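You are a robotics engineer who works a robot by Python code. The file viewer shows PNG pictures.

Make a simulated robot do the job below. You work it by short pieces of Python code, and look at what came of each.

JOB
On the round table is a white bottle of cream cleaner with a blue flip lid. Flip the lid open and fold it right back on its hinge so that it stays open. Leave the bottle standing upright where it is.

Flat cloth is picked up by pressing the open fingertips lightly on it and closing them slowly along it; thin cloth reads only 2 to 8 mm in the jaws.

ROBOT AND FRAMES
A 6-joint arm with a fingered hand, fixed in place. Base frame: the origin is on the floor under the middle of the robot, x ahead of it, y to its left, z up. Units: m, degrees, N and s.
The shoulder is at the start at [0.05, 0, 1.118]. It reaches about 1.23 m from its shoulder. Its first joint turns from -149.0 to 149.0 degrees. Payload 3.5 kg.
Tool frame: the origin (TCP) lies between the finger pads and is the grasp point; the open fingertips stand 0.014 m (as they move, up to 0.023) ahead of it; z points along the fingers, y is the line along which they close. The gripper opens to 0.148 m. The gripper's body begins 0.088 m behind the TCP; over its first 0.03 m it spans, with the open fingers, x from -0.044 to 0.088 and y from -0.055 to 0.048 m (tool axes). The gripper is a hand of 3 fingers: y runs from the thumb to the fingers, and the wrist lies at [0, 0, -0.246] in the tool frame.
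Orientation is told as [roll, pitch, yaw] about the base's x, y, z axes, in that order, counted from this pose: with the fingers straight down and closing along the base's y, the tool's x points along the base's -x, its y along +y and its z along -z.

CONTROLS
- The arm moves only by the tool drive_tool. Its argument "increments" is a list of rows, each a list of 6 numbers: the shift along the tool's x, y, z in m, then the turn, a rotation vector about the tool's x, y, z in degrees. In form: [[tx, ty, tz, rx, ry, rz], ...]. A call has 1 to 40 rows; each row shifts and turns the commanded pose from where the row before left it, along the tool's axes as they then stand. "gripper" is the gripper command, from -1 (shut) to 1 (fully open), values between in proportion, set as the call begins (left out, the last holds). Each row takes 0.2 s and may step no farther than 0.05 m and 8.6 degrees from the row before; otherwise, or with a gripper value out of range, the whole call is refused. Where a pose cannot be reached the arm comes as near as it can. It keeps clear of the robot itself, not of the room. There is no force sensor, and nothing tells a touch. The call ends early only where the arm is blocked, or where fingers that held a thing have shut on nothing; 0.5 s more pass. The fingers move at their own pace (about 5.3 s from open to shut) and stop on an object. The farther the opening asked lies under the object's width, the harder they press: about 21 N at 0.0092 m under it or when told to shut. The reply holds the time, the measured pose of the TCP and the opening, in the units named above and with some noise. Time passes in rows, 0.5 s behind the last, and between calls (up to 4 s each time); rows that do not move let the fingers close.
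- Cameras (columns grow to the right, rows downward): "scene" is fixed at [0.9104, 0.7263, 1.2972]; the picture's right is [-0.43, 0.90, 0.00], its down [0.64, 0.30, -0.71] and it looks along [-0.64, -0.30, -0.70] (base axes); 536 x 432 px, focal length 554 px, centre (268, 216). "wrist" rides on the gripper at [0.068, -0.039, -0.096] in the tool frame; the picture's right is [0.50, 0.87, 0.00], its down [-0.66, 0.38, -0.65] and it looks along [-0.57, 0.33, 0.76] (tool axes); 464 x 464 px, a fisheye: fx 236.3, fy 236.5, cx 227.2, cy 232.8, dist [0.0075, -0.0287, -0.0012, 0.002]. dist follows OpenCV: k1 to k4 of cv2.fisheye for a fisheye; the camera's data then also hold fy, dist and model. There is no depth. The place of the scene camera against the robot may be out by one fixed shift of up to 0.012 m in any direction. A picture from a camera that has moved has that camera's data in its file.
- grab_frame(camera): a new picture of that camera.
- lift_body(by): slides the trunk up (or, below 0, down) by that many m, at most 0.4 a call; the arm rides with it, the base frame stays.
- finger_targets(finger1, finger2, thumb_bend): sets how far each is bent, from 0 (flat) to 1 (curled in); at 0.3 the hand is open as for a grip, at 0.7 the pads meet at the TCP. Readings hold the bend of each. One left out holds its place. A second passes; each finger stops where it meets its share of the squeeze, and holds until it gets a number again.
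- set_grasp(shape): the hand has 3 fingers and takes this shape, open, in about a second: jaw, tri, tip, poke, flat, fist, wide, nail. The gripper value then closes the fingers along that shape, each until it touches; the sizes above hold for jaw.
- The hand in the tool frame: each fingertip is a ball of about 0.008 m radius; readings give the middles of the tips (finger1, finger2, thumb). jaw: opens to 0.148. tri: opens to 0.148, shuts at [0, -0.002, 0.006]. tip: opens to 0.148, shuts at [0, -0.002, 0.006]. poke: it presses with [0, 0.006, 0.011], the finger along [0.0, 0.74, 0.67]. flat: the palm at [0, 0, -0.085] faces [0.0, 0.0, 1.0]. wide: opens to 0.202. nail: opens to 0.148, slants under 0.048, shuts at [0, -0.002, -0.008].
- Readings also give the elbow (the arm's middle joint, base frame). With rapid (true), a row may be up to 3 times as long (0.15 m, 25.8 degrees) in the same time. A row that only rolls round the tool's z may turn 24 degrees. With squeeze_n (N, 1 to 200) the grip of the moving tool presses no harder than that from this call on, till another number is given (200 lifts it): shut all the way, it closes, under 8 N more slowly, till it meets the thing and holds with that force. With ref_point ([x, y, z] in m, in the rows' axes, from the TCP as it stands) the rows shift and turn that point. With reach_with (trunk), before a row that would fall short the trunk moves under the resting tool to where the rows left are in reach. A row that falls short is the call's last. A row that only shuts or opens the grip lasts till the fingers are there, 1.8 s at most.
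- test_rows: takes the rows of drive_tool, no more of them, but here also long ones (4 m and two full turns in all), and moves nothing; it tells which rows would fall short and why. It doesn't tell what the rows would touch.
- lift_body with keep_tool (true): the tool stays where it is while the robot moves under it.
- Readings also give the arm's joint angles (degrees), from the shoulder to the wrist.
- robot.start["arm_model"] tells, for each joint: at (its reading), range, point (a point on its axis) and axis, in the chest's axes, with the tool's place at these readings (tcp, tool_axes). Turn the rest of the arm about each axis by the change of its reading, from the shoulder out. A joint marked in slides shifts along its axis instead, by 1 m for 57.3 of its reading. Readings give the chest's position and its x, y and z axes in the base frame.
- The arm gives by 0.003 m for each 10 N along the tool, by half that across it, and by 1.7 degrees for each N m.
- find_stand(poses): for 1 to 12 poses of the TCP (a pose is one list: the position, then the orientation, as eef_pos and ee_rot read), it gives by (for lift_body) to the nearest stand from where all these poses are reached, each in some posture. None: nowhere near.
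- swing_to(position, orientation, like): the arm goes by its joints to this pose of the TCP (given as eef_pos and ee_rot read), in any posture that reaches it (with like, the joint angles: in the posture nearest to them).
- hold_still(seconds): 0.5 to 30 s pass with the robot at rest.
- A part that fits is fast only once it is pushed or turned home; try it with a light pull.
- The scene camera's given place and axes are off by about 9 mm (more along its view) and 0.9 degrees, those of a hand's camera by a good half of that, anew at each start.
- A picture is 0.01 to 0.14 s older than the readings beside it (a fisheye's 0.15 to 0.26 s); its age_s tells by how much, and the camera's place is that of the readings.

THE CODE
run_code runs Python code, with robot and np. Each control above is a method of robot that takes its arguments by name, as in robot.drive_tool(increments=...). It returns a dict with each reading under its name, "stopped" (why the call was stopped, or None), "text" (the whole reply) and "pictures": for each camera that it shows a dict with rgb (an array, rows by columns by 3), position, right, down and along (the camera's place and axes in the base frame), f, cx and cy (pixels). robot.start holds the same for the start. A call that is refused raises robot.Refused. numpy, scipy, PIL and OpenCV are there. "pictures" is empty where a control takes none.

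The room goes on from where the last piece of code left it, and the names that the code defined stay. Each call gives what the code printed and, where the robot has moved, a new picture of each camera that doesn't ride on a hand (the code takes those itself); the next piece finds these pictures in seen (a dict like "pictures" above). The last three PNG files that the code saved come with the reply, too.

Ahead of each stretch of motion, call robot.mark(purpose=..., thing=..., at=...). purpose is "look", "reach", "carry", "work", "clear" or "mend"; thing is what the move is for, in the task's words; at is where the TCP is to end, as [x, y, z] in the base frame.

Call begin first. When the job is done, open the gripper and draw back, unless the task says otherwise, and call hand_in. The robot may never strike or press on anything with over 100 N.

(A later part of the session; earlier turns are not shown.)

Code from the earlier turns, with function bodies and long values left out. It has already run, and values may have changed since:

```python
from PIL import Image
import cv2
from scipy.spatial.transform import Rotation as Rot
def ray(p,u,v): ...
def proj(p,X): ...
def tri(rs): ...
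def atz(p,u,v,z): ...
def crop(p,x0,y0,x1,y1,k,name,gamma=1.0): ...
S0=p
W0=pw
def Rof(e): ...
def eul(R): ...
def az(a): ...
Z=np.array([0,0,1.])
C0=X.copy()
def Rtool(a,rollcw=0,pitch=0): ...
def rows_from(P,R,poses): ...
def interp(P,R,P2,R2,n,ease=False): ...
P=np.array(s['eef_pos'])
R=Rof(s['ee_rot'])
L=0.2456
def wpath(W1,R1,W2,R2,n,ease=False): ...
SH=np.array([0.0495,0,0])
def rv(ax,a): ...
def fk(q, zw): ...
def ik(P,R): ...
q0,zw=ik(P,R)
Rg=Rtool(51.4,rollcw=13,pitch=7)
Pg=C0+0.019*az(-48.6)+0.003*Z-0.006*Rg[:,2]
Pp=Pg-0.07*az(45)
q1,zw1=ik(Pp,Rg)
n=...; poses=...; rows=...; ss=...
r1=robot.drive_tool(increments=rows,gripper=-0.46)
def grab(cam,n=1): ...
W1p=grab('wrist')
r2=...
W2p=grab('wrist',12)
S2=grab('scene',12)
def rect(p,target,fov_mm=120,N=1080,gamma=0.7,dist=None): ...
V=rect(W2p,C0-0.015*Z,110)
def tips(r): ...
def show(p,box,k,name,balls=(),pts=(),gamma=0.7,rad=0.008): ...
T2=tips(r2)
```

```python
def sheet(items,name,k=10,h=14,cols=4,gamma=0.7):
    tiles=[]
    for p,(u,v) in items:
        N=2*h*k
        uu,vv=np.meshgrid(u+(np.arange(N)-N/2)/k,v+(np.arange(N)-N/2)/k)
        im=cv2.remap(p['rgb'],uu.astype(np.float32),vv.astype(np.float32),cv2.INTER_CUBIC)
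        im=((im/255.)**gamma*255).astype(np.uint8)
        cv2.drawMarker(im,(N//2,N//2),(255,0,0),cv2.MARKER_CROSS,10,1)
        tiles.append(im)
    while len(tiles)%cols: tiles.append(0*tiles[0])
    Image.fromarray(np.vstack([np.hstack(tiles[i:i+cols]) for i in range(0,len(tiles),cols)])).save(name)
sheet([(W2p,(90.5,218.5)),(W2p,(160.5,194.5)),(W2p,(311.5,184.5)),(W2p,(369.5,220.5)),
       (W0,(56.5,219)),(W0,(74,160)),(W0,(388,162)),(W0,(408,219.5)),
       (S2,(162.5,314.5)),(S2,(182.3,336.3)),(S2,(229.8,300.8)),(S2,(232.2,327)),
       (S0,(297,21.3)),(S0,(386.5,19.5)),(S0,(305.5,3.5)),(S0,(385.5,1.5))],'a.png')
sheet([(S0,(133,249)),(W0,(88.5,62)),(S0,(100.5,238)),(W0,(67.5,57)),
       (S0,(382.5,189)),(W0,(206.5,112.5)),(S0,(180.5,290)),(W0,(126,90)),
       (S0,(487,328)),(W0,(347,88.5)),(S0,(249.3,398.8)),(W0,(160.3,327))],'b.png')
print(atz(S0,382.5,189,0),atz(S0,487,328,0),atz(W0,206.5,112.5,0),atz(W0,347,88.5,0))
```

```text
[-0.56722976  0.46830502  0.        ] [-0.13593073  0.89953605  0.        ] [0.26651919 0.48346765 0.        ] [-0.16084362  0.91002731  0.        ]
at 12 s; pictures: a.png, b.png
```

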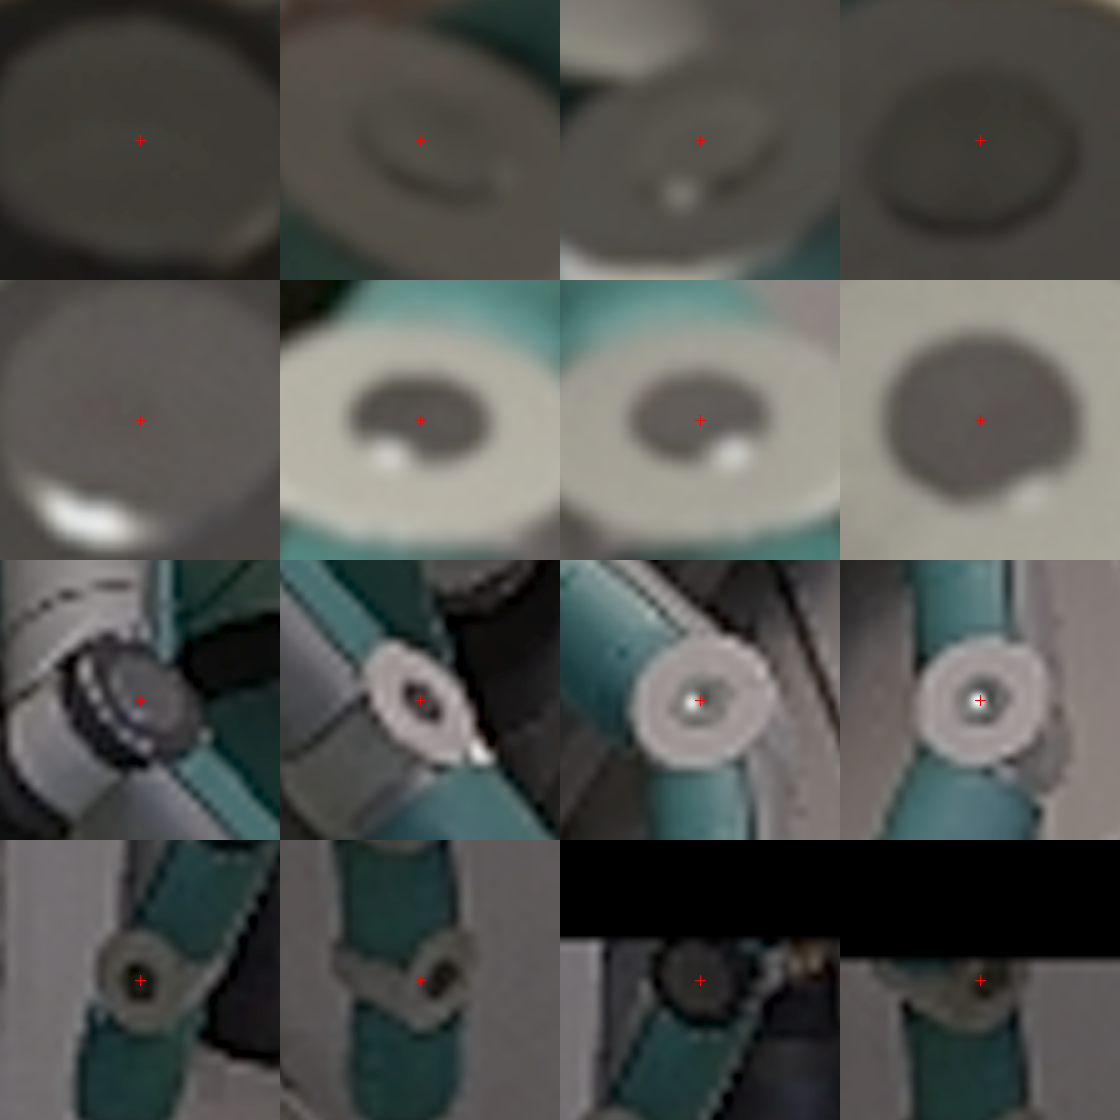

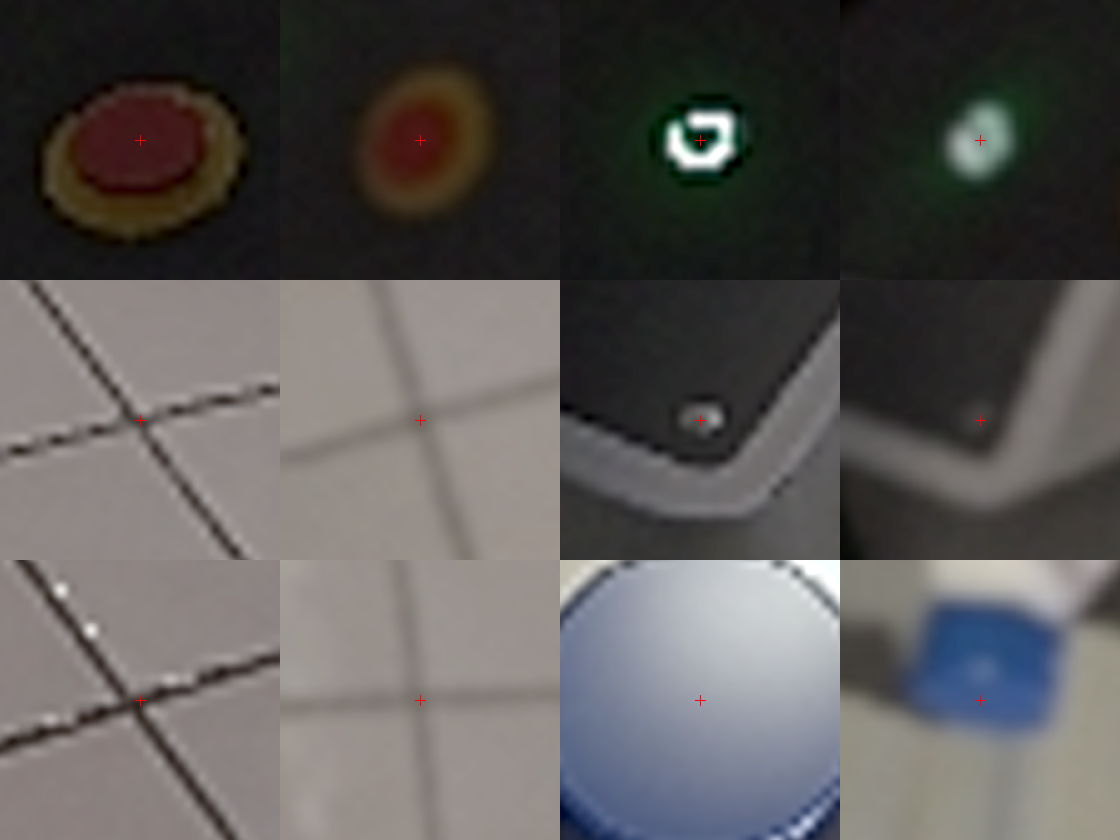

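```python
from scipy.optimize import least_squares
# nominal wrist camera in tool frame
cam_t=np.array([0.0678,-0.0391,-0.096])
def camR(p): return np.c_[p['right'],p['down'],p['along']]
pose0=(np.array([0.1187,0.4978,0.8727]),Rof([0.03,0.03,0.03]))
pose2=(np.array([0.5994,0.5117,0.6985]),Rof([-80.45,-42.6,135.0]))
for (Pq,Rq),w in ((pose0,W0),(pose2,W2p)): print(Rq.T@(w['position']-Pq),np.round(Rq.T@camR(w),4).T)
al=np.radians(40.85);e=np.array([np.cos(np.radians(-30)),np.sin(np.radians(-30)),0])
cam_R=np.c_[[0.5,0.8660254,0],-e*np.cos(al)-Z*np.sin(al),-e*np.sin(al)+Z*np.cos(al)];print(cam_R.T)
def setcam(p,pos,Rm):
    q=dict(p);q['position']=pos;q['right'],q['down'],q['along']=Rm.T;return q
def scam(x,p=S0): return setcam(p,S0['position']+x[:3],Rot.from_rotvec(x[3:6]).as_matrix()@camR(S0))
def wcam(x,pose,p=W0): return setcam(p,pose[0]+pose[1]@(cam_t+x[6:9]),pose[1]@Rot.from_rotvec(x[9:12]).as_matrix()@cam_R)
FA={'1':30,'2':150,'t':270}
def fpt(pose,f,rho,z,w=0,cam=None):
    e=az(FA[f]);n=az(FA[f]+90);X=pose[0]+pose[1]@(rho*e+z*Z)
    if w: 
        nn=pose[1]@n;X=X+w*nn*np.sign(nn@(cam['position']-X))
    return X
def v2w(V,p,u,v):
    o,d=ray(V,u,v);return proj(p,o+d)[0]
lidW=v2w(V,W2p,430,349)
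angW=np.arccos(ray(V,230,450)[1]@ray(V,630,450)[1])
def c2p(box,k,u,v): return np.array([box[0]+(u+.5)/k-.5,box[1]+(v+.5)/k-.5])
def res(x,verbose=False):
    S=scam(x);w0=wcam(x,pose0);w2=wcam(x,pose2);out=[]
    def ob(c,X,uv,sg): 
        e=(proj(c,X)[0]-uv);out.extend(e/sg)
        if verbose: print(np.round(uv,1),np.round(e,2))
    d2=x[12:14];d0=x[14:16];wd=x[16];m2=x[17:19];m0=x[19:21];wm=x[21];tp=x[22:24]
    ob(w2,fpt(pose2,'t',*m2,wm,w2),(90.5,218.3),2);ob(w2,fpt(pose2,'t',*d2,wd,w2),(161.3,194.7),.7)
    ob(w2,fpt(pose2,'1',*d2,wd,w2),(311.5,184.7),.7);ob(w2,fpt(pose2,'1',*m2,wm,w2),(368.8,221),.7)
    ob(w0,fpt(pose0,'t',*m0,wm,w0),(56.5,218),2);ob(w0,fpt(pose0,'t',*d0,wd,w0),(74,159.6),.7)
    ob(w0,fpt(pose0,'1',*d0,wd,w0),(388,161.6),.7);ob(w0,fpt(pose0,'1',*m0,wm,w0),(408.3,219.3),.7)
    ob(S,fpt(pose2,'t',*m2,wm,S),(163,313.8),1);ob(S,fpt(pose2,'t',*d2,wd,S),(182.5,336.3),.4)
    ob(S,fpt(pose2,'2',*m2,wm,S),(229.9,300.8),.4);ob(S,fpt(pose2,'2',*d2,wd,S),(232.2,327),.4)
    ob(S,fpt(pose0,'t',*d0,wd,S),(296.8,21.5),.5);ob(S,fpt(pose0,'1',*d0,wd,S),(388.5,19.3),.5)
    for f,uv in (('1',(925,347)),('t',(218,330)),('2',(566,767))): ob(w2,fpt(pose2,f,*tp),c2p((150,145),7,*uv),1.5)
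    for f,uv in (('1',(322,497)),('t',(213,372)),('2',(574,285))): ob(S,fpt(pose2,f,*tp),c2p((165,315),9,*uv),.6)
    out.extend((tp-[0.029,0.005])/[0.002,0.0015])
    C=x[24:27];D=x[27]
    ob(S,C,(249.1,398.6),.4);ob(w2,C,lidW,.6);ob(w0,C,(160.3,328),.8)
    out.append((D/np.linalg.norm(C-w2['position'])/(2*np.sin(angW/2))-1)/0.015)
    out.append((D*553.9/((C-S['position'])@S['along'])-34.8)/0.4)
    for i,(a,b) in enumerate((((133,248.6),(88.3,62.2)),((100.6,238),(67.5,57)),((180.6,289.8),(125.8,89.8)))):
        ob(S,x[28+3*i:31+3*i],a,.4);ob(w0,x[28+3*i:31+3*i],b,.5)
    F=np.r_[x[37:39],0];ob(S,F,(486.3,327.8),.4);ob(w0,F,(346.6,88.6),.5)
    out.extend(x[:3]/0.009);out.extend(x[3:6]/np.radians(.7));out.extend(x[6:9]/0.004);out.extend(x[9:12]/np.radians(.4))
    return np.array(out)
x0=np.r_[np.zeros(12),.042,-.012,.08,-.018,.009,.052,-.04,.07,-.045,.01,.029,.005,C0,.041,.2,.02,.24,.2,-.08,.235,.27,.2,.235,-.15,.9]
sol=least_squares(res,x0,x_scale=0.01);xc=sol.x
res(xc,True);sd=np.sqrt(np.diag(np.linalg.inv(sol.jac.T@sol.jac)))
np.set_printoptions(suppress=True,precision=4,linewidth=150)
print(sol.cost,'scene',xc[:3],np.degrees(xc[3:6]),'wrist',xc[6:9],np.degrees(xc[9:12]));print(xc[12:24]);print('lid',xc[24:28],sd[24:28])
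```

```text
[ 0.0671725  -0.04111393 -0.09728638] [[ 0.4997  0.8662  0.0017]
 [-0.6546  0.3791 -0.654 ]
 [-0.5672  0.3258  0.7564]]
[ 0.06750475 -0.03930805 -0.09710415] [[ 0.4984  0.867   0.0009]
 [-0.6549  0.3772 -0.6549]
 [-0.5682  0.3258  0.7557]]
[[ 0.5         0.8660254   0.        ]
 [-0.65508288  0.37821228 -0.65408096]
 [-0.56645073  0.32704048  0.75642455]]
[ 90.5 218.3] [9.17 4.04]
[161.3 194.7] [-2.94 -5.17]
[311.5 184.7] [-2.43  4.34]
[368.8 221. ] [ 0.87 -0.2 ]
[ 56.5 218. ] [2.14 2.84]
[ 74.  159.6] [1.08 1.23]
[388.  161.6] [ 1.04 -1.04]
[408.3 219.3] [ 0.28 -0.38]
[163.  313.8] [1.72 0.75]
[182.5 336.3] [-0.38  1.43]
[229.9 300.8] [ 0.6  -0.37]
[232.2 327. ] [-1.6  -1.07]
[296.8  21.5] [-0.08  0.02]
[388.5  19.3] [0.36 0.21]
[281.7 194.1] [ 1.63 -1.08]
[180.7 191.7] [1.55 1.77]
[230.4 254.1] [1.89 0.61]
[200.3 369.8] [-0.09  0.13]
[188.2 355.9] [ 1.68 -0.08]
[228.3 346.2] [ 0.7  -0.77]
[249.1 398.6] [-0.1  -0.05]
[224.2 189.9] [0.11 0.04]
[160.3 328. ] [0.06 0.14]
[133.  248.6] [0.14 0.1 ]
[88.3 62.2] [-0.38 -0.12]
[100.6 238. ] [0.01 0.01]
[67.5 57. ] [-0.04 -0.01]
[180.6 289.8] [0.07 0.03]
[125.8  89.8] [-0.16 -0.04]
[486.3 327.8] [-0.14 -0.02]
[346.6  88.6] [0.32 0.23]
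122.40576049168027 scene [-0.0187 -0.0084 -0.0208] [ 1.0048  0.5131 -0.4146] wrist [-0.0038 -0.0013  0.0002] [-0.1991  0.1654  0.3038]
[ 0.0412 -0.0125  0.0791 -0.0171  0.0082  0.0547 -0.0428  0.0668 -0.0492  0.0084  0.0294  0.0052]
lid [0.6286 0.5844 0.6999 0.0391] [0.0007 0.0011 0.0006 0.0004]
at 12 s; pictures: none, as the robot has not moved
```

```python
def res(x,verbose=False):
    S=scam(x);w0=wcam(x,pose0);w2=wcam(x,pose2);out=[]
    def ob(c,X,uv,sg): 
        e=(proj(c,X)[0]-uv);out.extend(e/sg)
        if verbose: print(np.round(uv,1),np.round(e,2))
    d2=x[12:14];d0=x[14:16];wd=x[16];m2=x[17:19];m0=x[19:21];wm=x[21];tp=x[22:24]
    td2=d2+x[39:41];tm2=m2+x[41:43];ttp=tp+x[43:45];td0=d0+x[45:47]
    out.extend(x[39:43]/0.01);out.extend(x[43:45]/0.001);out.extend(x[45:47]/0.002)
    ob(w2,fpt(pose2,'t',*tm2,wm,w2),(90.5,218.3),3);ob(w2,fpt(pose2,'t',*td2,wd,w2),(161.3,194.7),.7)
    ob(w2,fpt(pose2,'1',*d2,wd,w2),(311.5,184.7),.7);ob(w2,fpt(pose2,'1',*m2,wm,w2),(368.8,221),.7)
    ob(w0,fpt(pose0,'t',*td0,wd,w0),(74,159.6),.7)
    ob(w0,fpt(pose0,'1',*d0,wd,w0),(388,161.6),.7);ob(w0,fpt(pose0,'1',*m0,wm,w0),(408.3,219.3),.7)
    ob(S,fpt(pose2,'t',*tm2,wm,S),(163,313.8),1);ob(S,fpt(pose2,'t',*td2,wd,S),(182.5,336.3),.4)
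    ob(S,fpt(pose2,'2',*m2,wm,S),(229.9,300.8),.4);ob(S,fpt(pose2,'2',*d2,wd,S),(232.2,327),.4)
    ob(S,fpt(pose0,'t',*td0,wd,S),(296.8,21.5),.5);ob(S,fpt(pose0,'1',*d0,wd,S),(388.5,19.3),.5)
    for f,uv in (('1',(925,347)),('t',(218,330)),('2',(566,767))): ob(w2,fpt(pose2,f,*(ttp if f=='t' else tp)),c2p((150,145),7,*uv),1.5)
    for f,uv in (('1',(322,497)),('t',(213,372)),('2',(574,285))): ob(S,fpt(pose2,f,*(ttp if f=='t' else tp)),c2p((165,315),9,*uv),.6)
    out.extend((tp-[0.029,0.005])/[0.002,0.0015])
    C=x[24:27];D=x[27]
    ob(S,C,(249.1,398.6),.4);ob(w2,C,lidW,.6);ob(w0,C,(160.3,328),.8)
    out.append((D/np.linalg.norm(C-w2['position'])/(2*np.sin(angW/2))-1)/0.015)
    out.append((D*553.9/((C-S['position'])@S['along'])-34.8)/0.4)
    for i,(a,b) in enumerate((((133,248.6),(88.3,62.2)),((100.6,238),(67.5,57)),((180.6,289.8),(125.8,89.8)))):
        ob(S,x[28+3*i:31+3*i],a,.4);ob(w0,x[28+3*i:31+3*i],b,.5)
    F=np.r_[x[37:39],0];ob(S,F,(486.3,327.8),.4);ob(w0,F,(346.6,88.6),.5)
    out.extend(x[:3]/0.009);out.extend(x[3:6]/np.radians(.7));out.extend(x[6:9]/0.004);out.extend(x[9:12]/np.radians(.4))
    return np.array(out)
sol=least_squares(res,np.r_[x0,np.zeros(8)],x_scale=0.01);xc=sol.x
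res(xc,True);sd=np.sqrt(np.diag(np.linalg.inv(sol.jac.T@sol.jac)))
print(sol.cost,'scene',xc[:3],np.degrees(xc[3:6]),'wrist',xc[6:9],np.degrees(xc[9:12]));print(xc[12:24],xc[39:]);print('lid',xc[24:28],sd[24:28])
C=xc[24:27].copy();RL=xc[27]/2
Sc=scam(xc,S2);Wc=wcam(xc,pose2,W2p)
# tab corners
for uv in ((213,432),(268,618)):
    print(atz(Sc,*c2p((215,375),16,*uv),C[2]-0.006)-C)
def capmodel(C,ta,RL,tabr=0.0245,tabw=0.007,tz=(-0.006,-0.008),split=-0.0115,bot=-0.0255):
    t=az(ta);h=az(ta+90);pts=[]
    for z in (0,split,bot): pts+= [C+RL*az(a)+z*Z for a in range(0,360,6)]
    for z in tz:
        pts+=[C+tabr*t+w*h+z*Z for w in np.linspace(-tabw,tabw,12)]
        for w in(-tabw,tabw): pts+=[C+r*t+w*h+z*Z for r in np.linspace(RL-.001,tabr,5)]
    return pts
M=capmodel(C,-48.6,RL)
show(Wc,(205,145,285,225),13,'w2.png',T2,M);show(Sc,(175,330,285,432),10,'s2.png',T2,M)
```

```text
[ 90.5 218.3] [-0.25  0.85]
[161.3 194.7] [0.06 0.  ]
[311.5 184.7] [-0.09 -0.04]
[368.8 221. ] [ 0.01 -0.07]
[ 74.  159.6] [-0.05  0.1 ]
[388.  161.6] [-0.   -0.05]
[408.3 219.3] [-0. -0.]
[163.  313.8] [-0.08  0.36]
[182.5 336.3] [-0.08  0.03]
[229.9 300.8] [-0.06 -0.04]
[232.2 327. ] [ 0.02 -0.07]
[296.8  21.5] [0.07 0.14]
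[388.5  19.3] [ 0.06 -0.03]
[281.7 194.1] [ 0.46 -1.03]
[180.7 191.7] [-0.61  0.69]
[230.4 254.1] [ 1.05 -0.1 ]
[200.3 369.8] [-0.2   0.09]
[188.2 355.9] [0.74 0.01]
[228.3 346.2] [-0.13 -0.32]
[249.1 398.6] [-0.13  0.02]
[224.2 189.9] [-0.04  0.16]
[160.3 328. ] [ 0.23 -0.56]
[133.  248.6] [0.15 0.1 ]
[88.3 62.2] [-0.39 -0.12]
[100.6 238. ] [0.01 0.01]
[67.5 57. ] [-0.04 -0.01]
[180.6 289.8] [0.07 0.03]
[125.8  89.8] [-0.17 -0.04]
[486.3 327.8] [-0.18 -0.11]
[346.6  88.6] [0.36 0.47]
12.396357141941822 scene [-0.0222 -0.003  -0.0179] [ 0.684   0.204  -0.1635] wrist [-0.0037 -0.0001  0.0006] [ 0.1781 -0.1324  0.1633]
[ 0.0431 -0.0106  0.0781 -0.0174  0.0082  0.0545 -0.043   0.0665 -0.0494  0.0087  0.029   0.005 ] [-0.0048 -0.0048  0.0023 -0.0007  0.001  -0.0003  0.0008  0.    ]
lid [0.6281 0.5851 0.7002 0.0392] [0.0007 0.0011 0.0006 0.0004]
[ 0.0106 -0.0212 -0.006 ]
[ 0.0209 -0.0113 -0.006 ]
at 12 s; pictures: w2.png, s2.png
```

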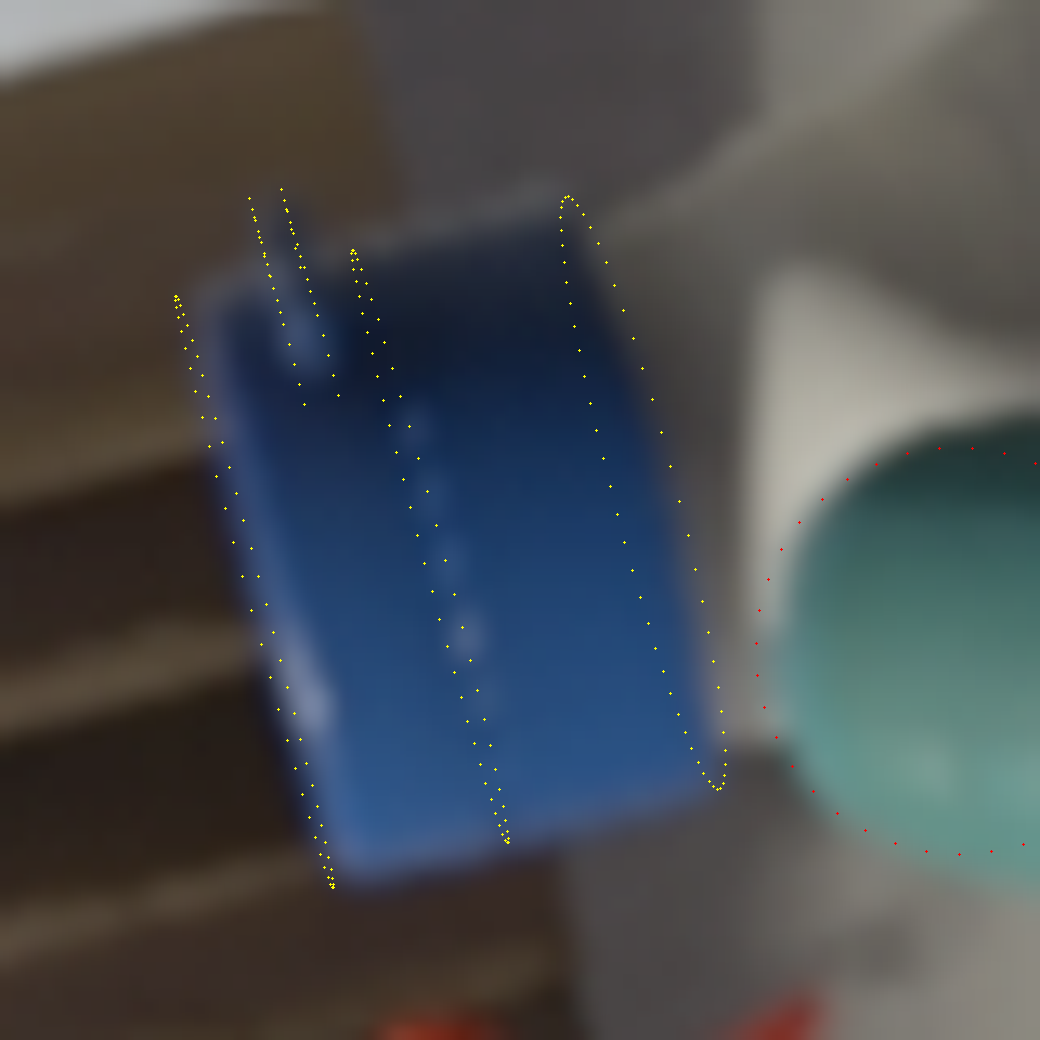

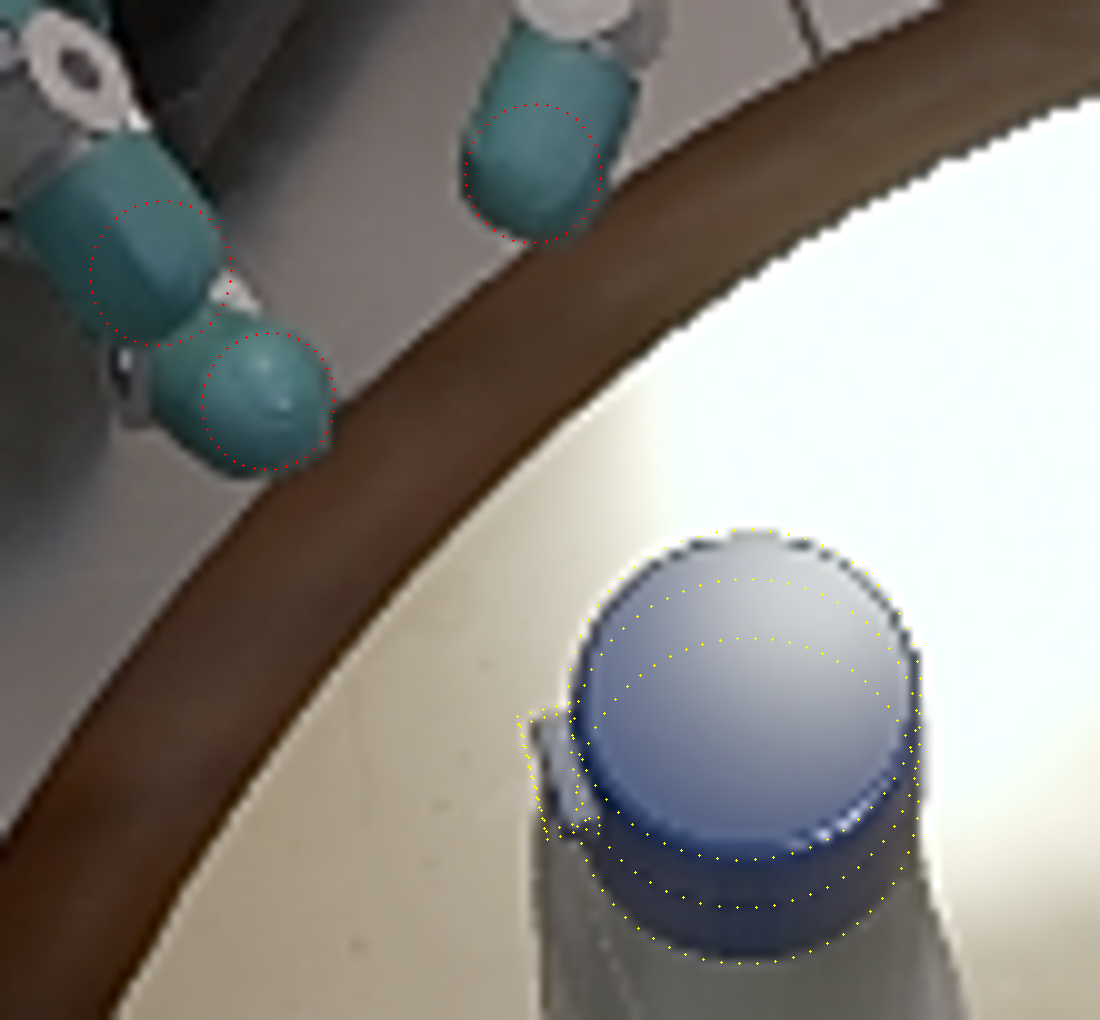

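```python
TA=-46.0;t=az(TA);h=az(TA+90);RL=0.0194
def loc(X): X=np.atleast_2d(X)-C; return np.round(np.c_[X@t,X@h,X[:,2]]*1000,1)
def glob(a,b,c): return C+(a*t+b*h+c*Z)/1000
RHO=0.0277
def tipsp(pose,rho=None,z=0.006): return np.array([fpt(pose,f,rho or RHO,z) for f in '12t'])
cmd=pose2; qc,ZW=ik(*cmd); print(qc,ZW,loc(tipsp(cmd)),loc(cmd[0]-L*cmd[1][:,2]))
def state(pose):
    T=tipsp(pose)-C;A=T[0];d=T[0]-T[1];W=pose[0]-L*pose[1][:,2]-C
    return np.array([A@t*1000,A@h*1000,A[2]*1000,np.degrees(np.arctan2(d[2],d@t)),W@t*1000])
def solve(st,q):
    r=least_squares(lambda q:state(fk(q,ZW))-st,q,x_scale=[1,.01,1,1,1]);assert r.cost<1e-6;return r.x
def plan(sts,q):
    qs=[]
    for st in sts: q=solve(np.array(st,float),q);qs.append(q)
    return np.array(qs),[fk(q,ZW) for q in qs]
st0=state(cmd);print(st0)
st1=np.array([30.3,1,-19.5,-41.5,50])
sm=lambda s:3*np.clip(s,0,1)**2-2*np.clip(s,0,1)**3
sts=[]
for s_ in np.linspace(0,1,11)[1:]:
    u=1-(1-s_)**1.5
    st=st0+(st1-st0)*(1-(1-min(1,u/0.55))**2);st[1]=st0[1]+(st1[1]-st0[1])*u;sts.append(st)
qs,poses=plan(sts,qc)
for q,po in zip(qs,poses): print(q,loc(tipsp(po))[:2].ravel())
HG=np.array([-20.3,-11.3])
def fold(phi,A0=(28.0,-15.3),psi=None,wt=None):
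    a=np.radians(phi);d=np.array(A0)-HG
    A=HG+[d[0]*np.cos(a)-d[1]*np.sin(a),d[0]*np.sin(a)+d[1]*np.cos(a)]
    return np.array([A[0],1,A[1],phi-30 if psi is None else psi,np.interp(phi,[0,35,70,122,180],[50,32,15,-8,-30]) if wt is None else wt])
qs2,poses2=plan([fold(f) for f in range(0,161,8)],qs[-1]);print(qs2)
print(robot.test_rows(increments=rows_from(*cmd,poses+poses2))['text'])
```

```text
[ 38.8719   0.5114  60.622  -14.4151 161.5997] 0.7284937948332986 [[ 40.5 -67.9 -28.7]
 [  5.2 -68.5   3.7]
 [ 50.5 -60.8  17.7]] [[  64.7 -313.3   28.3]]
[ 40.5414 -67.897  -28.7258 -42.6043  64.6696]
[ 39.7023   0.5197  61.7167 -12.8495 160.0562] [ 35.8 -57.8 -24.5   0.2 -58.8   7.7]
[ 40.2595   0.5282  62.5702 -11.8093 158.9022] [ 32.7 -48.3 -21.7  -3.1 -49.5  10.3]
[ 40.5885   0.5366  63.0787 -11.2118 158.2241] [ 30.9 -39.4 -20.1  -5.  -40.7  11.8]
[ 40.7324   0.5448  63.2005 -10.9775 158.0441] [ 30.3 -31.  -19.5  -5.6 -32.4  12.3]
[ 40.7788   0.5524  63.0978 -10.9348 158.1481] [ 30.3 -23.4 -19.5  -5.6 -24.7  12.3]
[ 40.8186   0.5593  63.0041 -10.8993 158.2435] [ 30.3 -16.4 -19.5  -5.6 -17.8  12.3]
[ 40.853    0.5654  62.9229 -10.8687 158.3262] [ 30.3 -10.3 -19.5  -5.6 -11.7  12.3]
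[ 40.8814   0.5706  62.8553 -10.8434 158.395 ] [ 30.3  -5.2 -19.5  -5.6  -6.5  12.3]
[ 40.903    0.5745  62.8037 -10.8242 158.4475] [ 30.3  -1.2 -19.5  -5.6  -2.6  12.3]
[ 40.9147   0.5767  62.7757 -10.8138 158.476 ] [ 30.3   1.  -19.5  -5.6  -0.4  12.3]
[[ 40.9116   0.5761  68.2396 -12.1812 141.2948]
 [ 41.3137   0.5745  72.0517 -11.2074 129.5364]
 [ 41.7193   0.5732  76.1387 -10.4499 117.5457]
 [ 42.1276   0.5723  80.217   -9.8944 105.5889]
 [ 42.538    0.5716  83.9563  -9.5136  93.9805]
 [ 42.9354   0.5711  87.0599  -9.3161  83.0043]
 [ 43.325    0.5709  89.2544  -9.2405  72.9256]
 [ 43.7149   0.5708  90.3945  -9.217   63.8831]
 [ 44.1049   0.5709  90.4298  -9.2105  55.924 ]
 [ 44.486    0.5711  89.3563  -9.2237  49.0538]
 [ 44.8406   0.5714  87.2202  -9.2978  43.2325]
 [ 45.1947   0.5717  84.0627  -9.3417  38.4175]
 [ 45.5484   0.5721  79.9117  -9.3588  34.5852]
 [ 45.9015   0.5726  74.7873  -9.3609  31.7205]
 [ 46.2541   0.573   68.7139  -9.368   29.8041]
 [ 46.6061   0.5735  61.7401  -9.4073  28.7921]
 [ 46.9197   0.574   54.3982  -9.6123  28.156 ]
 [ 47.2201   0.5745  46.7145  -9.9239  27.8673]
 [ 47.5198   0.5751  38.7374 -10.328   27.8782]
 [ 47.8188   0.5756  30.6515 -10.8426  28.0044]
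 [ 48.117    0.5763  22.6368 -11.4796  28.065 ]]
every row is in reach
fingertips at the last pose, as now bent (base frame): [[0.584, 0.632, 0.709], [0.604, 0.608, 0.673], [0.565, 0.636, 0.665]]
at 12 s; pictures: scene
```

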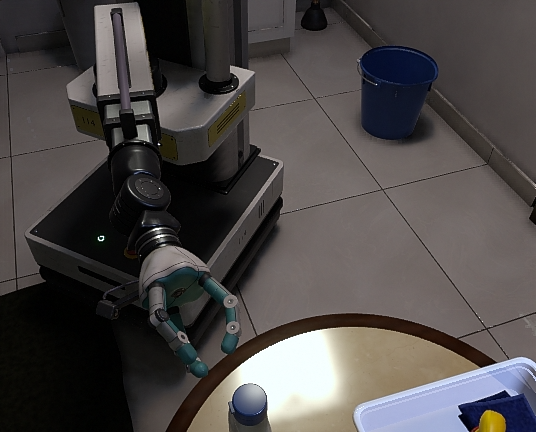

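```python
def go(qs,poses,**kw):
    global cmd,qc,last
    last=robot.drive_tool(increments=rows_from(*cmd,poses),**kw)
    cmd=poses[-1];qc=qs[-1]
    print(last['text']);print('cmd',cmd[0],eul(cmd[1]),qc)
    print('tips cmd',loc(tipsp(cmd)).ravel());print('tips meas',loc(tips(last)).ravel())
def look(n=8):
    global Wn,Sn,pm
    w=grab('wrist',n);Sn=scam(xc,grab('scene',n))
    # pose from the mean of the camera's readings, referred to the calibration picture
    U,_,Vt=np.linalg.svd(camR(w)@np.linalg.inv(camR(W2p))@pose2[1]);Rm=U@Vt
    pm=(w['position']-Rm@(pose2[1].T@(W2p['position']-pose2[0])),Rm)
    Wn=wcam(xc,pm,w);print('tips by cam pose',loc(tipsp(pm)).ravel())
robot.mark(purpose='reach',thing='tab of the blue flip lid',at=[float(x) for x in poses[-1][0]])
go(qs[:5],poses[:5]);look()
M=capmodel(C,TA,RL,tabr=0.0232,tz=(-0.006,-0.0085))
show(Wn,(180,160,310,290),8,'w2.png',tipsp(pm),M);show(Sn,(185,340,285,432),10,'s2.png',tipsp(pm),M)
W3,S3,pose3=Wn,Sn,pm
```

```text
t: 13.8
eef_pos: [0.6232, 0.5501, 0.7067]
ee_rot: [-83.4, -41.8, 136.0]
width: 0.0395
shape: jaw
bend: [0.59, 0.59, 0.59]
fingertips: [[0.0234, 0.0137, 0.0062], [-0.0236, 0.0143, 0.0057], [0.0005, -0.028, 0.0059]]
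joint angles: [-40.9, 0.0, 3.2, 3.2, 62.7, -10.6, 158.8]
elbow: [0.3925, 0.2963, 0.7289]
joints allow a turn about the tool's z of: [10.0, -330.0]
trunk travel left (down, up): [-0.243, 0.727]
chest position: [0.0007, -0.0002, 0.7276]
chest axes: [[1.0, 0.0, 0.0], [0.0, 1.0, -0.0001], [0.0, 0.0001, 1.0]]
cmd [0.6233 0.5498 0.7074] [-83.4216 -41.4793 136.1864] [ 40.7788   0.5524  63.0978 -10.9348 158.1481]
tips cmd [ 30.3 -23.4 -19.5  -5.6 -24.7  12.3  39.5 -18.2  27.3]
tips meas [ 29.5 -23.  -19.8  -5.8 -24.8  11.2  39.9 -18.1  26.4]
tips by cam pose [ 30.  -23.5 -19.9  -5.8 -24.7  12.   39.4 -18.4  26.8]
at 14 s; pictures: scene, w2.png, s2.png
```

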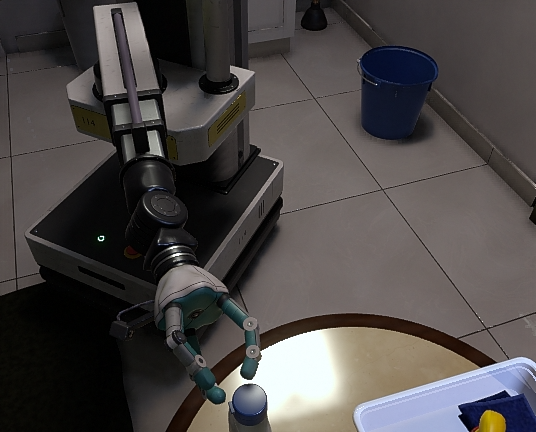

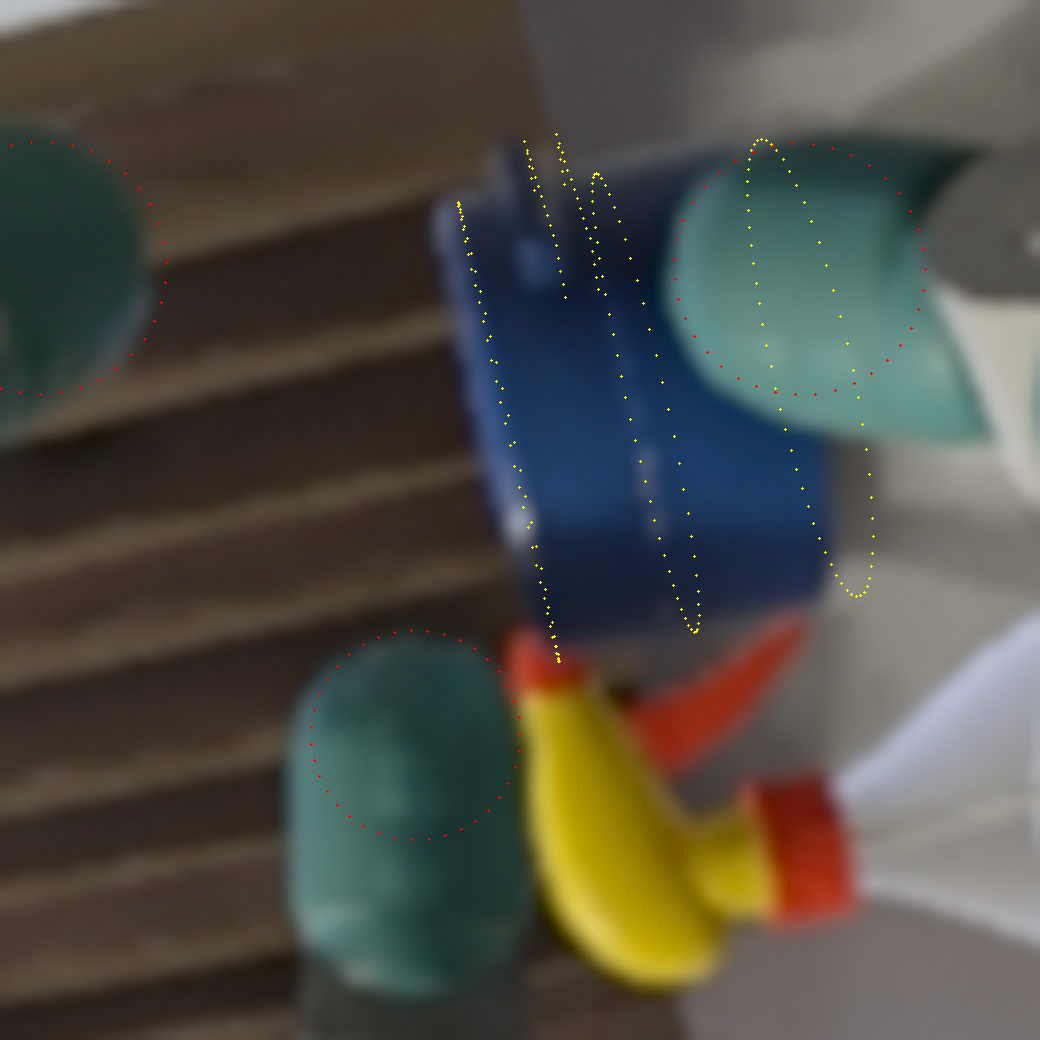

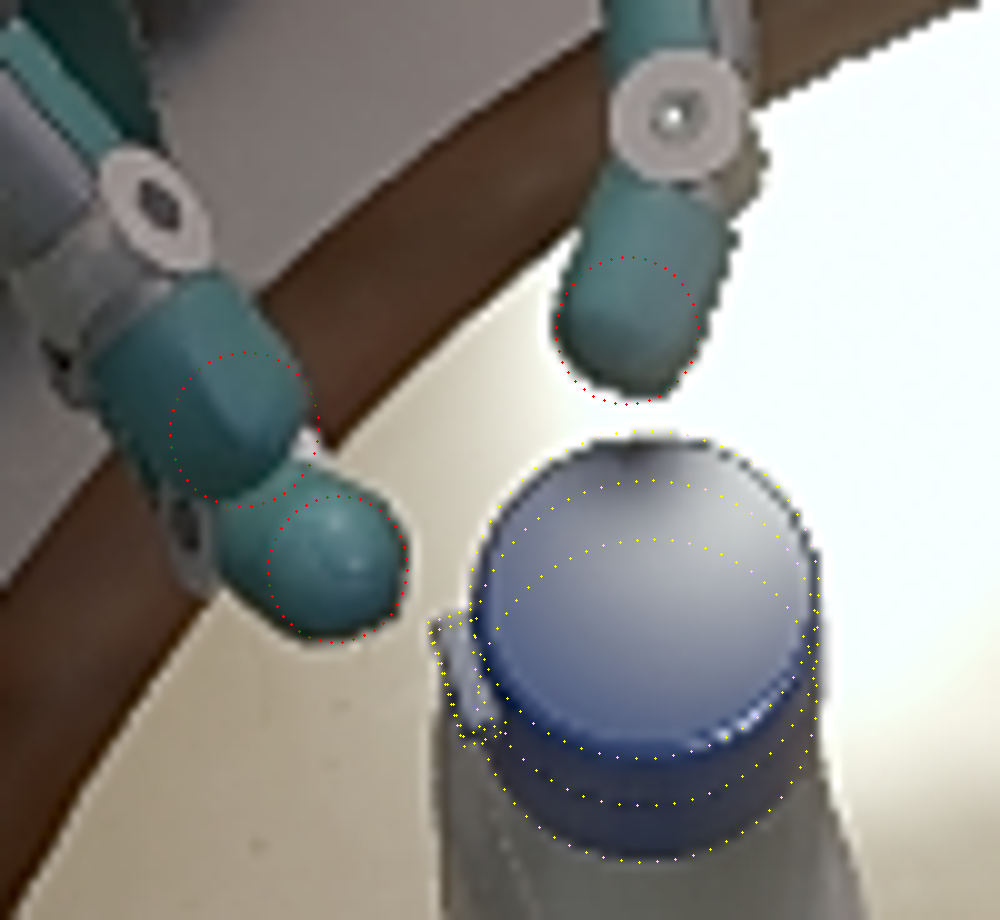

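```python
for i in range(3):
    w=robot.grab_frame(camera='wrist')['pictures']['wrist'];print(w['position'],w['along'],w['age_s'])
old=W3;look();W3,S3,pose3=Wn,Sn,pm
print(np.abs(old['rgb'].astype(float)-W3['rgb']).mean())
V2=rect(Wc,C,200,700);V3=rect(W3,C,200,700)
def mark(V,pts,col=(255,255,0)):
    im=V['rgb'].copy()
    for q in proj(V,np.array(pts)): cv2.circle(im,tuple(int(round(x)) for x in q),0,col,-1)
    return im
Image.fromarray(np.hstack([mark(V2,M),mark(V3,M)])).save('v.png')
# background: same viewing direction for both
d=az(100)
B2=rect(Wc,Wc['position']+d,2400,700);B3=rect(W3,W3['position']+d,2400,700)
g2=cv2.cvtColor(B2['rgb'],cv2.COLOR_RGB2GRAY);g3=cv2.cvtColor(B3['rgb'],cv2.COLOR_RGB2GRAY)
p2=cv2.goodFeaturesToTrack(g2,120,0.02,10);p3,stt,err=cv2.calcOpticalFlowPyrLK(g2,g3,p2,None,winSize=(15,15),maxLevel=2)
im=B2['rgb'].copy()
for a,b,o,e_ in zip(p2[:,0],p3[:,0],stt[:,0],err[:,0]):
    if o and e_<5: cv2.line(im,tuple(a.astype(int)),tuple((a+3*(b-a)).astype(int)),(255,0,0),1);cv2.circle(im,tuple(a.astype(int)),2,(255,255,0));print(a,np.round(b-a,1))
print(B2['f'],W3['position']-Wc['position'])
Image.fromarray(np.hstack([im,B3['rgb']])).save('b.png')
```

```text
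[0.6193 0.4255 0.6996] [-0.005   0.9975  0.0713] 0.25
[0.6193 0.4255 0.6996] [-0.005   0.9975  0.0713] 0.25
[0.6193 0.4255 0.6996] [-0.005   0.9975  0.0713] 0.25
tips by cam pose [ 30.  -23.5 -19.9  -5.8 -24.7  12.   39.4 -18.4  26.8]
0.5010094629409433
[186. 332.] [-12.2   1.4]
[186. 373.] [-11.8   2.4]
[328. 303.] [ 3.5 -1.5]
[418. 432.] [ 8.8 -5.4]
[265. 424.] [-8.5  5.6]
[340. 415.] [-20.    6.8]
[412. 454.] [ 9.4 -5. ]
[505. 466.] [-21.3   5. ]
[418. 234.] [ 0.7 -7.1]
[255. 213.] [-8.9 -0.2]
[229.   9.] [-8.7  1.8]
[423. 450.] [ 9.4 -5.3]
[352.  17.] [-6.4 -5.6]
[405. 123.] [-3.4 -7.3]
[170. 231.] [1.4 0.8]
[440.  51.] [ -6.2 -11.1]
[338. 314.] [ 3.8 -2.3]
[ 56. 467.] [16.3  6.4]
[299. 303.] [ 3.3 -0. ]
[268. 156.] [-8.5 -0.3]
[123. 419.] [12.2  4.7]
[380. 459.] [10.2 -3.5]
[334. 325.] [ 3.9 -1.7]
[432. 143.] [-2.2 -8.3]
[353. 167.] [-6.6 -3.7]
[382.  30.] [-6.9 -7.6]
[328. 357.] [-5.9  1.3]
[398. 136.] [-3.1 -6.7]
[230.  20.] [-8.3  2.6]
[402.  38.] [-6.7 -9.4]
[326. 442.] [-16.1   8. ]
[229. 241.] [-7.3 -0.9]
[423. 168.] [-1.9 -8.1]
[434. 432.] [ 9.3 -5.6]
[332. 544.] [12.5 -3.7]
[513. 418.] [-4.7  2.1]
[368. 420.] [-18.5   4.1]
[254. 226.] [-8.6 -1.6]
[466. 341.] [-30.    6.2]
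[366. 360.] [-18.3   3.7]
[465. 362.] [-32.2   1.5]
[243. 321.] [4.6 1.6]
[170. 253.] [2.7 5.2]
[339.  14.] [-7.9 -5.4]
[212. 372.] [-6.7  2.1]
[470.  81.] [ -4.1 -11.4]
[432. 158.] [-1.4 -8.9]
[524. 457.] [-4.3  9.9]
[427. 125.] [-3.3 -8.3]
[423.  46.] [ -6.5 -10.3]
291.66666666666663 [0.0216 0.0383 0.0064]
at 14 s; pictures: v.png, b.png
```

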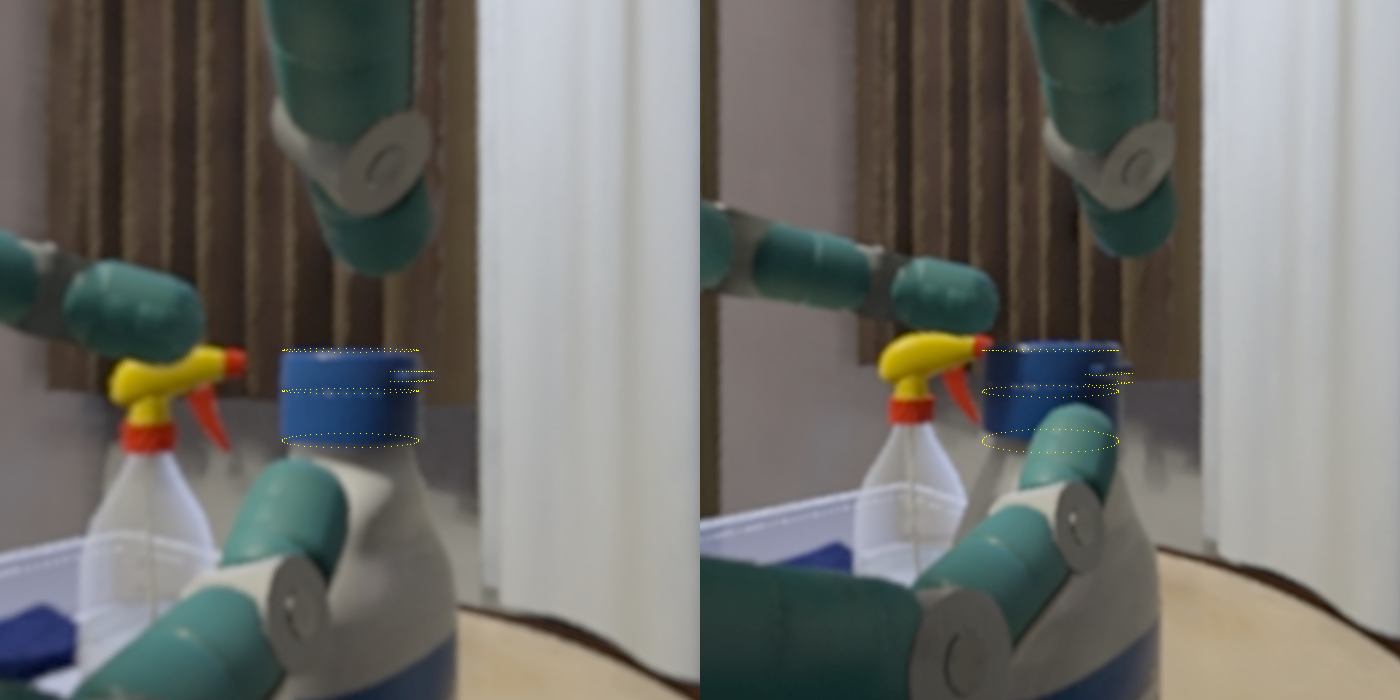

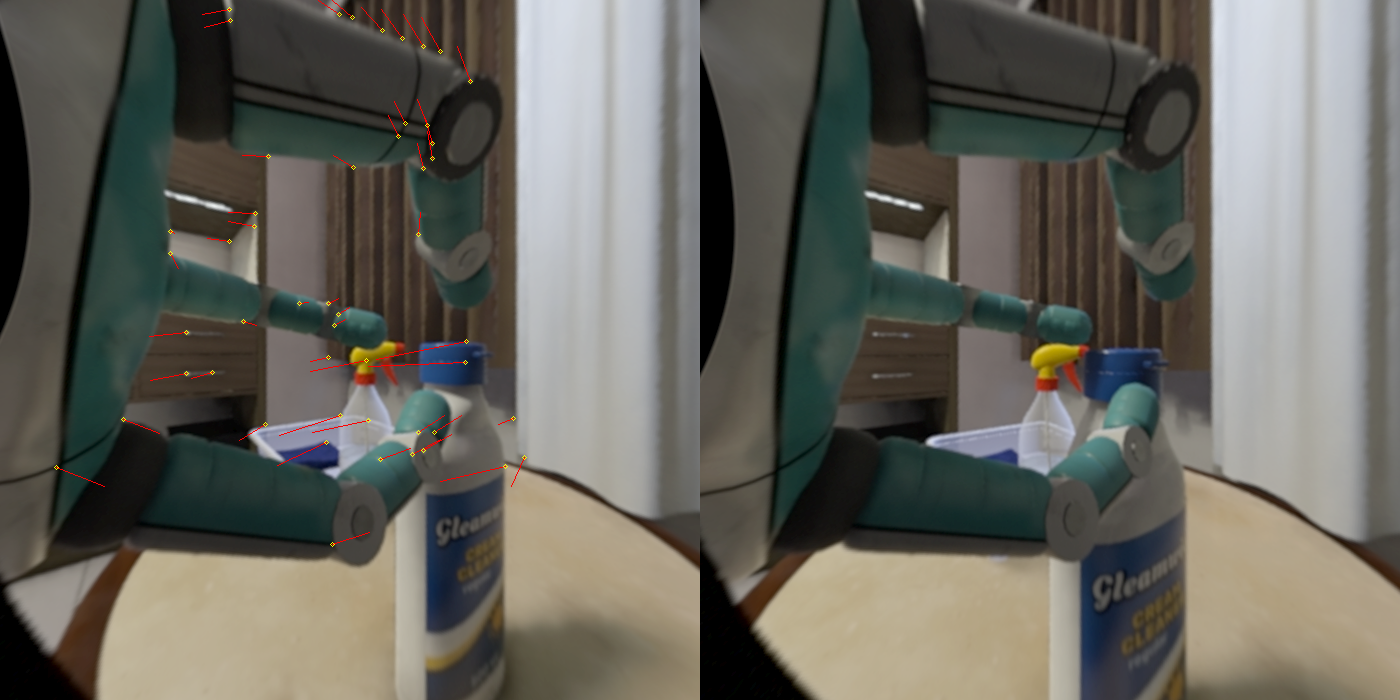

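```python
C=C+np.array([0.0003,0,0.0021])
st0=state(cmd);st1=np.array([29.5,1,-18.8,-39.5,50])
sts=[]
for u,v in ((0.22,0.7),(0.52,1),(0.8,1),(1,1)):
    st=st0+(st1-st0)*u;st[2]=st0[2]+(st1[2]-st0[2])*v;sts.append(st)
qs,poses=plan(sts,qc)
for q,po in zip(qs,poses): print(q,loc(tipsp(po))[:2].ravel())
go(qs,poses)
def look(n=8):
    global Wn,Sn
    w=grab('wrist',n);Sn=scam(xc,grab('scene',n));Wn=wcam(xc,cmd,w)
    print('cam reading - cmd',np.round((w['position']-(cmd[0]+cmd[1]@cam_t))*1000,1))
look()
M=capmodel(C,TA,RL,tabr=0.0232,tz=(-0.006,-0.0085))
def views(M,fov=110,ctr=None):
    V=rect(Wn,C-0.005*Z if ctr is None else ctr,fov,1000,gamma=1)
    show(V,(0,0,1000,1000),1,'v.png',tipsp(cmd),M,gamma=0.6);show(Sn,(195,342,295,432),10,'s2.png',tipsp(cmd),M);return V
V4=views(M);W4,S4,pose4=Wn,Sn,cmd
```

```text
[ 40.8032   0.5574  65.3109 -10.8004 155.4844] [ 30.  -18.2 -19.6  -6.2 -19.9  11.9]
[ 40.8378   0.5647  66.3208 -10.8065 153.863 ] [ 29.8 -10.8 -18.8  -6.7 -12.7  12.3]
[ 40.8702   0.5716  66.382  -10.8869 153.2312] [ 29.6  -3.9 -18.8  -7.2  -6.   11.9]
[ 40.8928   0.5765  66.4241 -10.9448 152.7813] [ 29.5   1.  -18.8  -7.5  -1.2  11.7]
t: 15.0
eef_pos: [0.639, 0.5681, 0.7106]
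ee_rot: [-84.4, -39.5, 137.2]
width: 0.0395
shape: jaw
bend: [0.59, 0.59, 0.59]
fingertips: [[0.0234, 0.0137, 0.0062], [-0.0236, 0.0143, 0.0057], [0.0005, -0.028, 0.0059]]
joint angles: [-41.1, 0.0, 3.9, 3.9, 66.1, -10.4, 153.2]
elbow: [0.4106, 0.3149, 0.7291]
joints allow a turn about the tool's z of: [20.0, -320.0]
trunk travel left (down, up): [-0.243, 0.727]
chest position: [0.0007, -0.0002, 0.7276]
chest axes: [[1.0, 0.0, 0.0], [0.0, 1.0, -0.0002], [0.0, 0.0002, 1.0]]
cmd [0.6396 0.5676 0.7098] [-84.3561 -39.4519 137.3502] [ 40.8928   0.5765  66.4241 -10.9448 152.7813]
tips cmd [ 29.5   1.  -18.8  -7.5  -1.2  11.7  37.    5.5  28.4]
tips meas [ 28.3   1.1 -17.6  -8.2  -1.5  11.9  36.8   5.4  29. ]
cam reading - cmd [-1.  -0.4  1.3]
at 15 s; pictures: scene, v.png, s2.png
```

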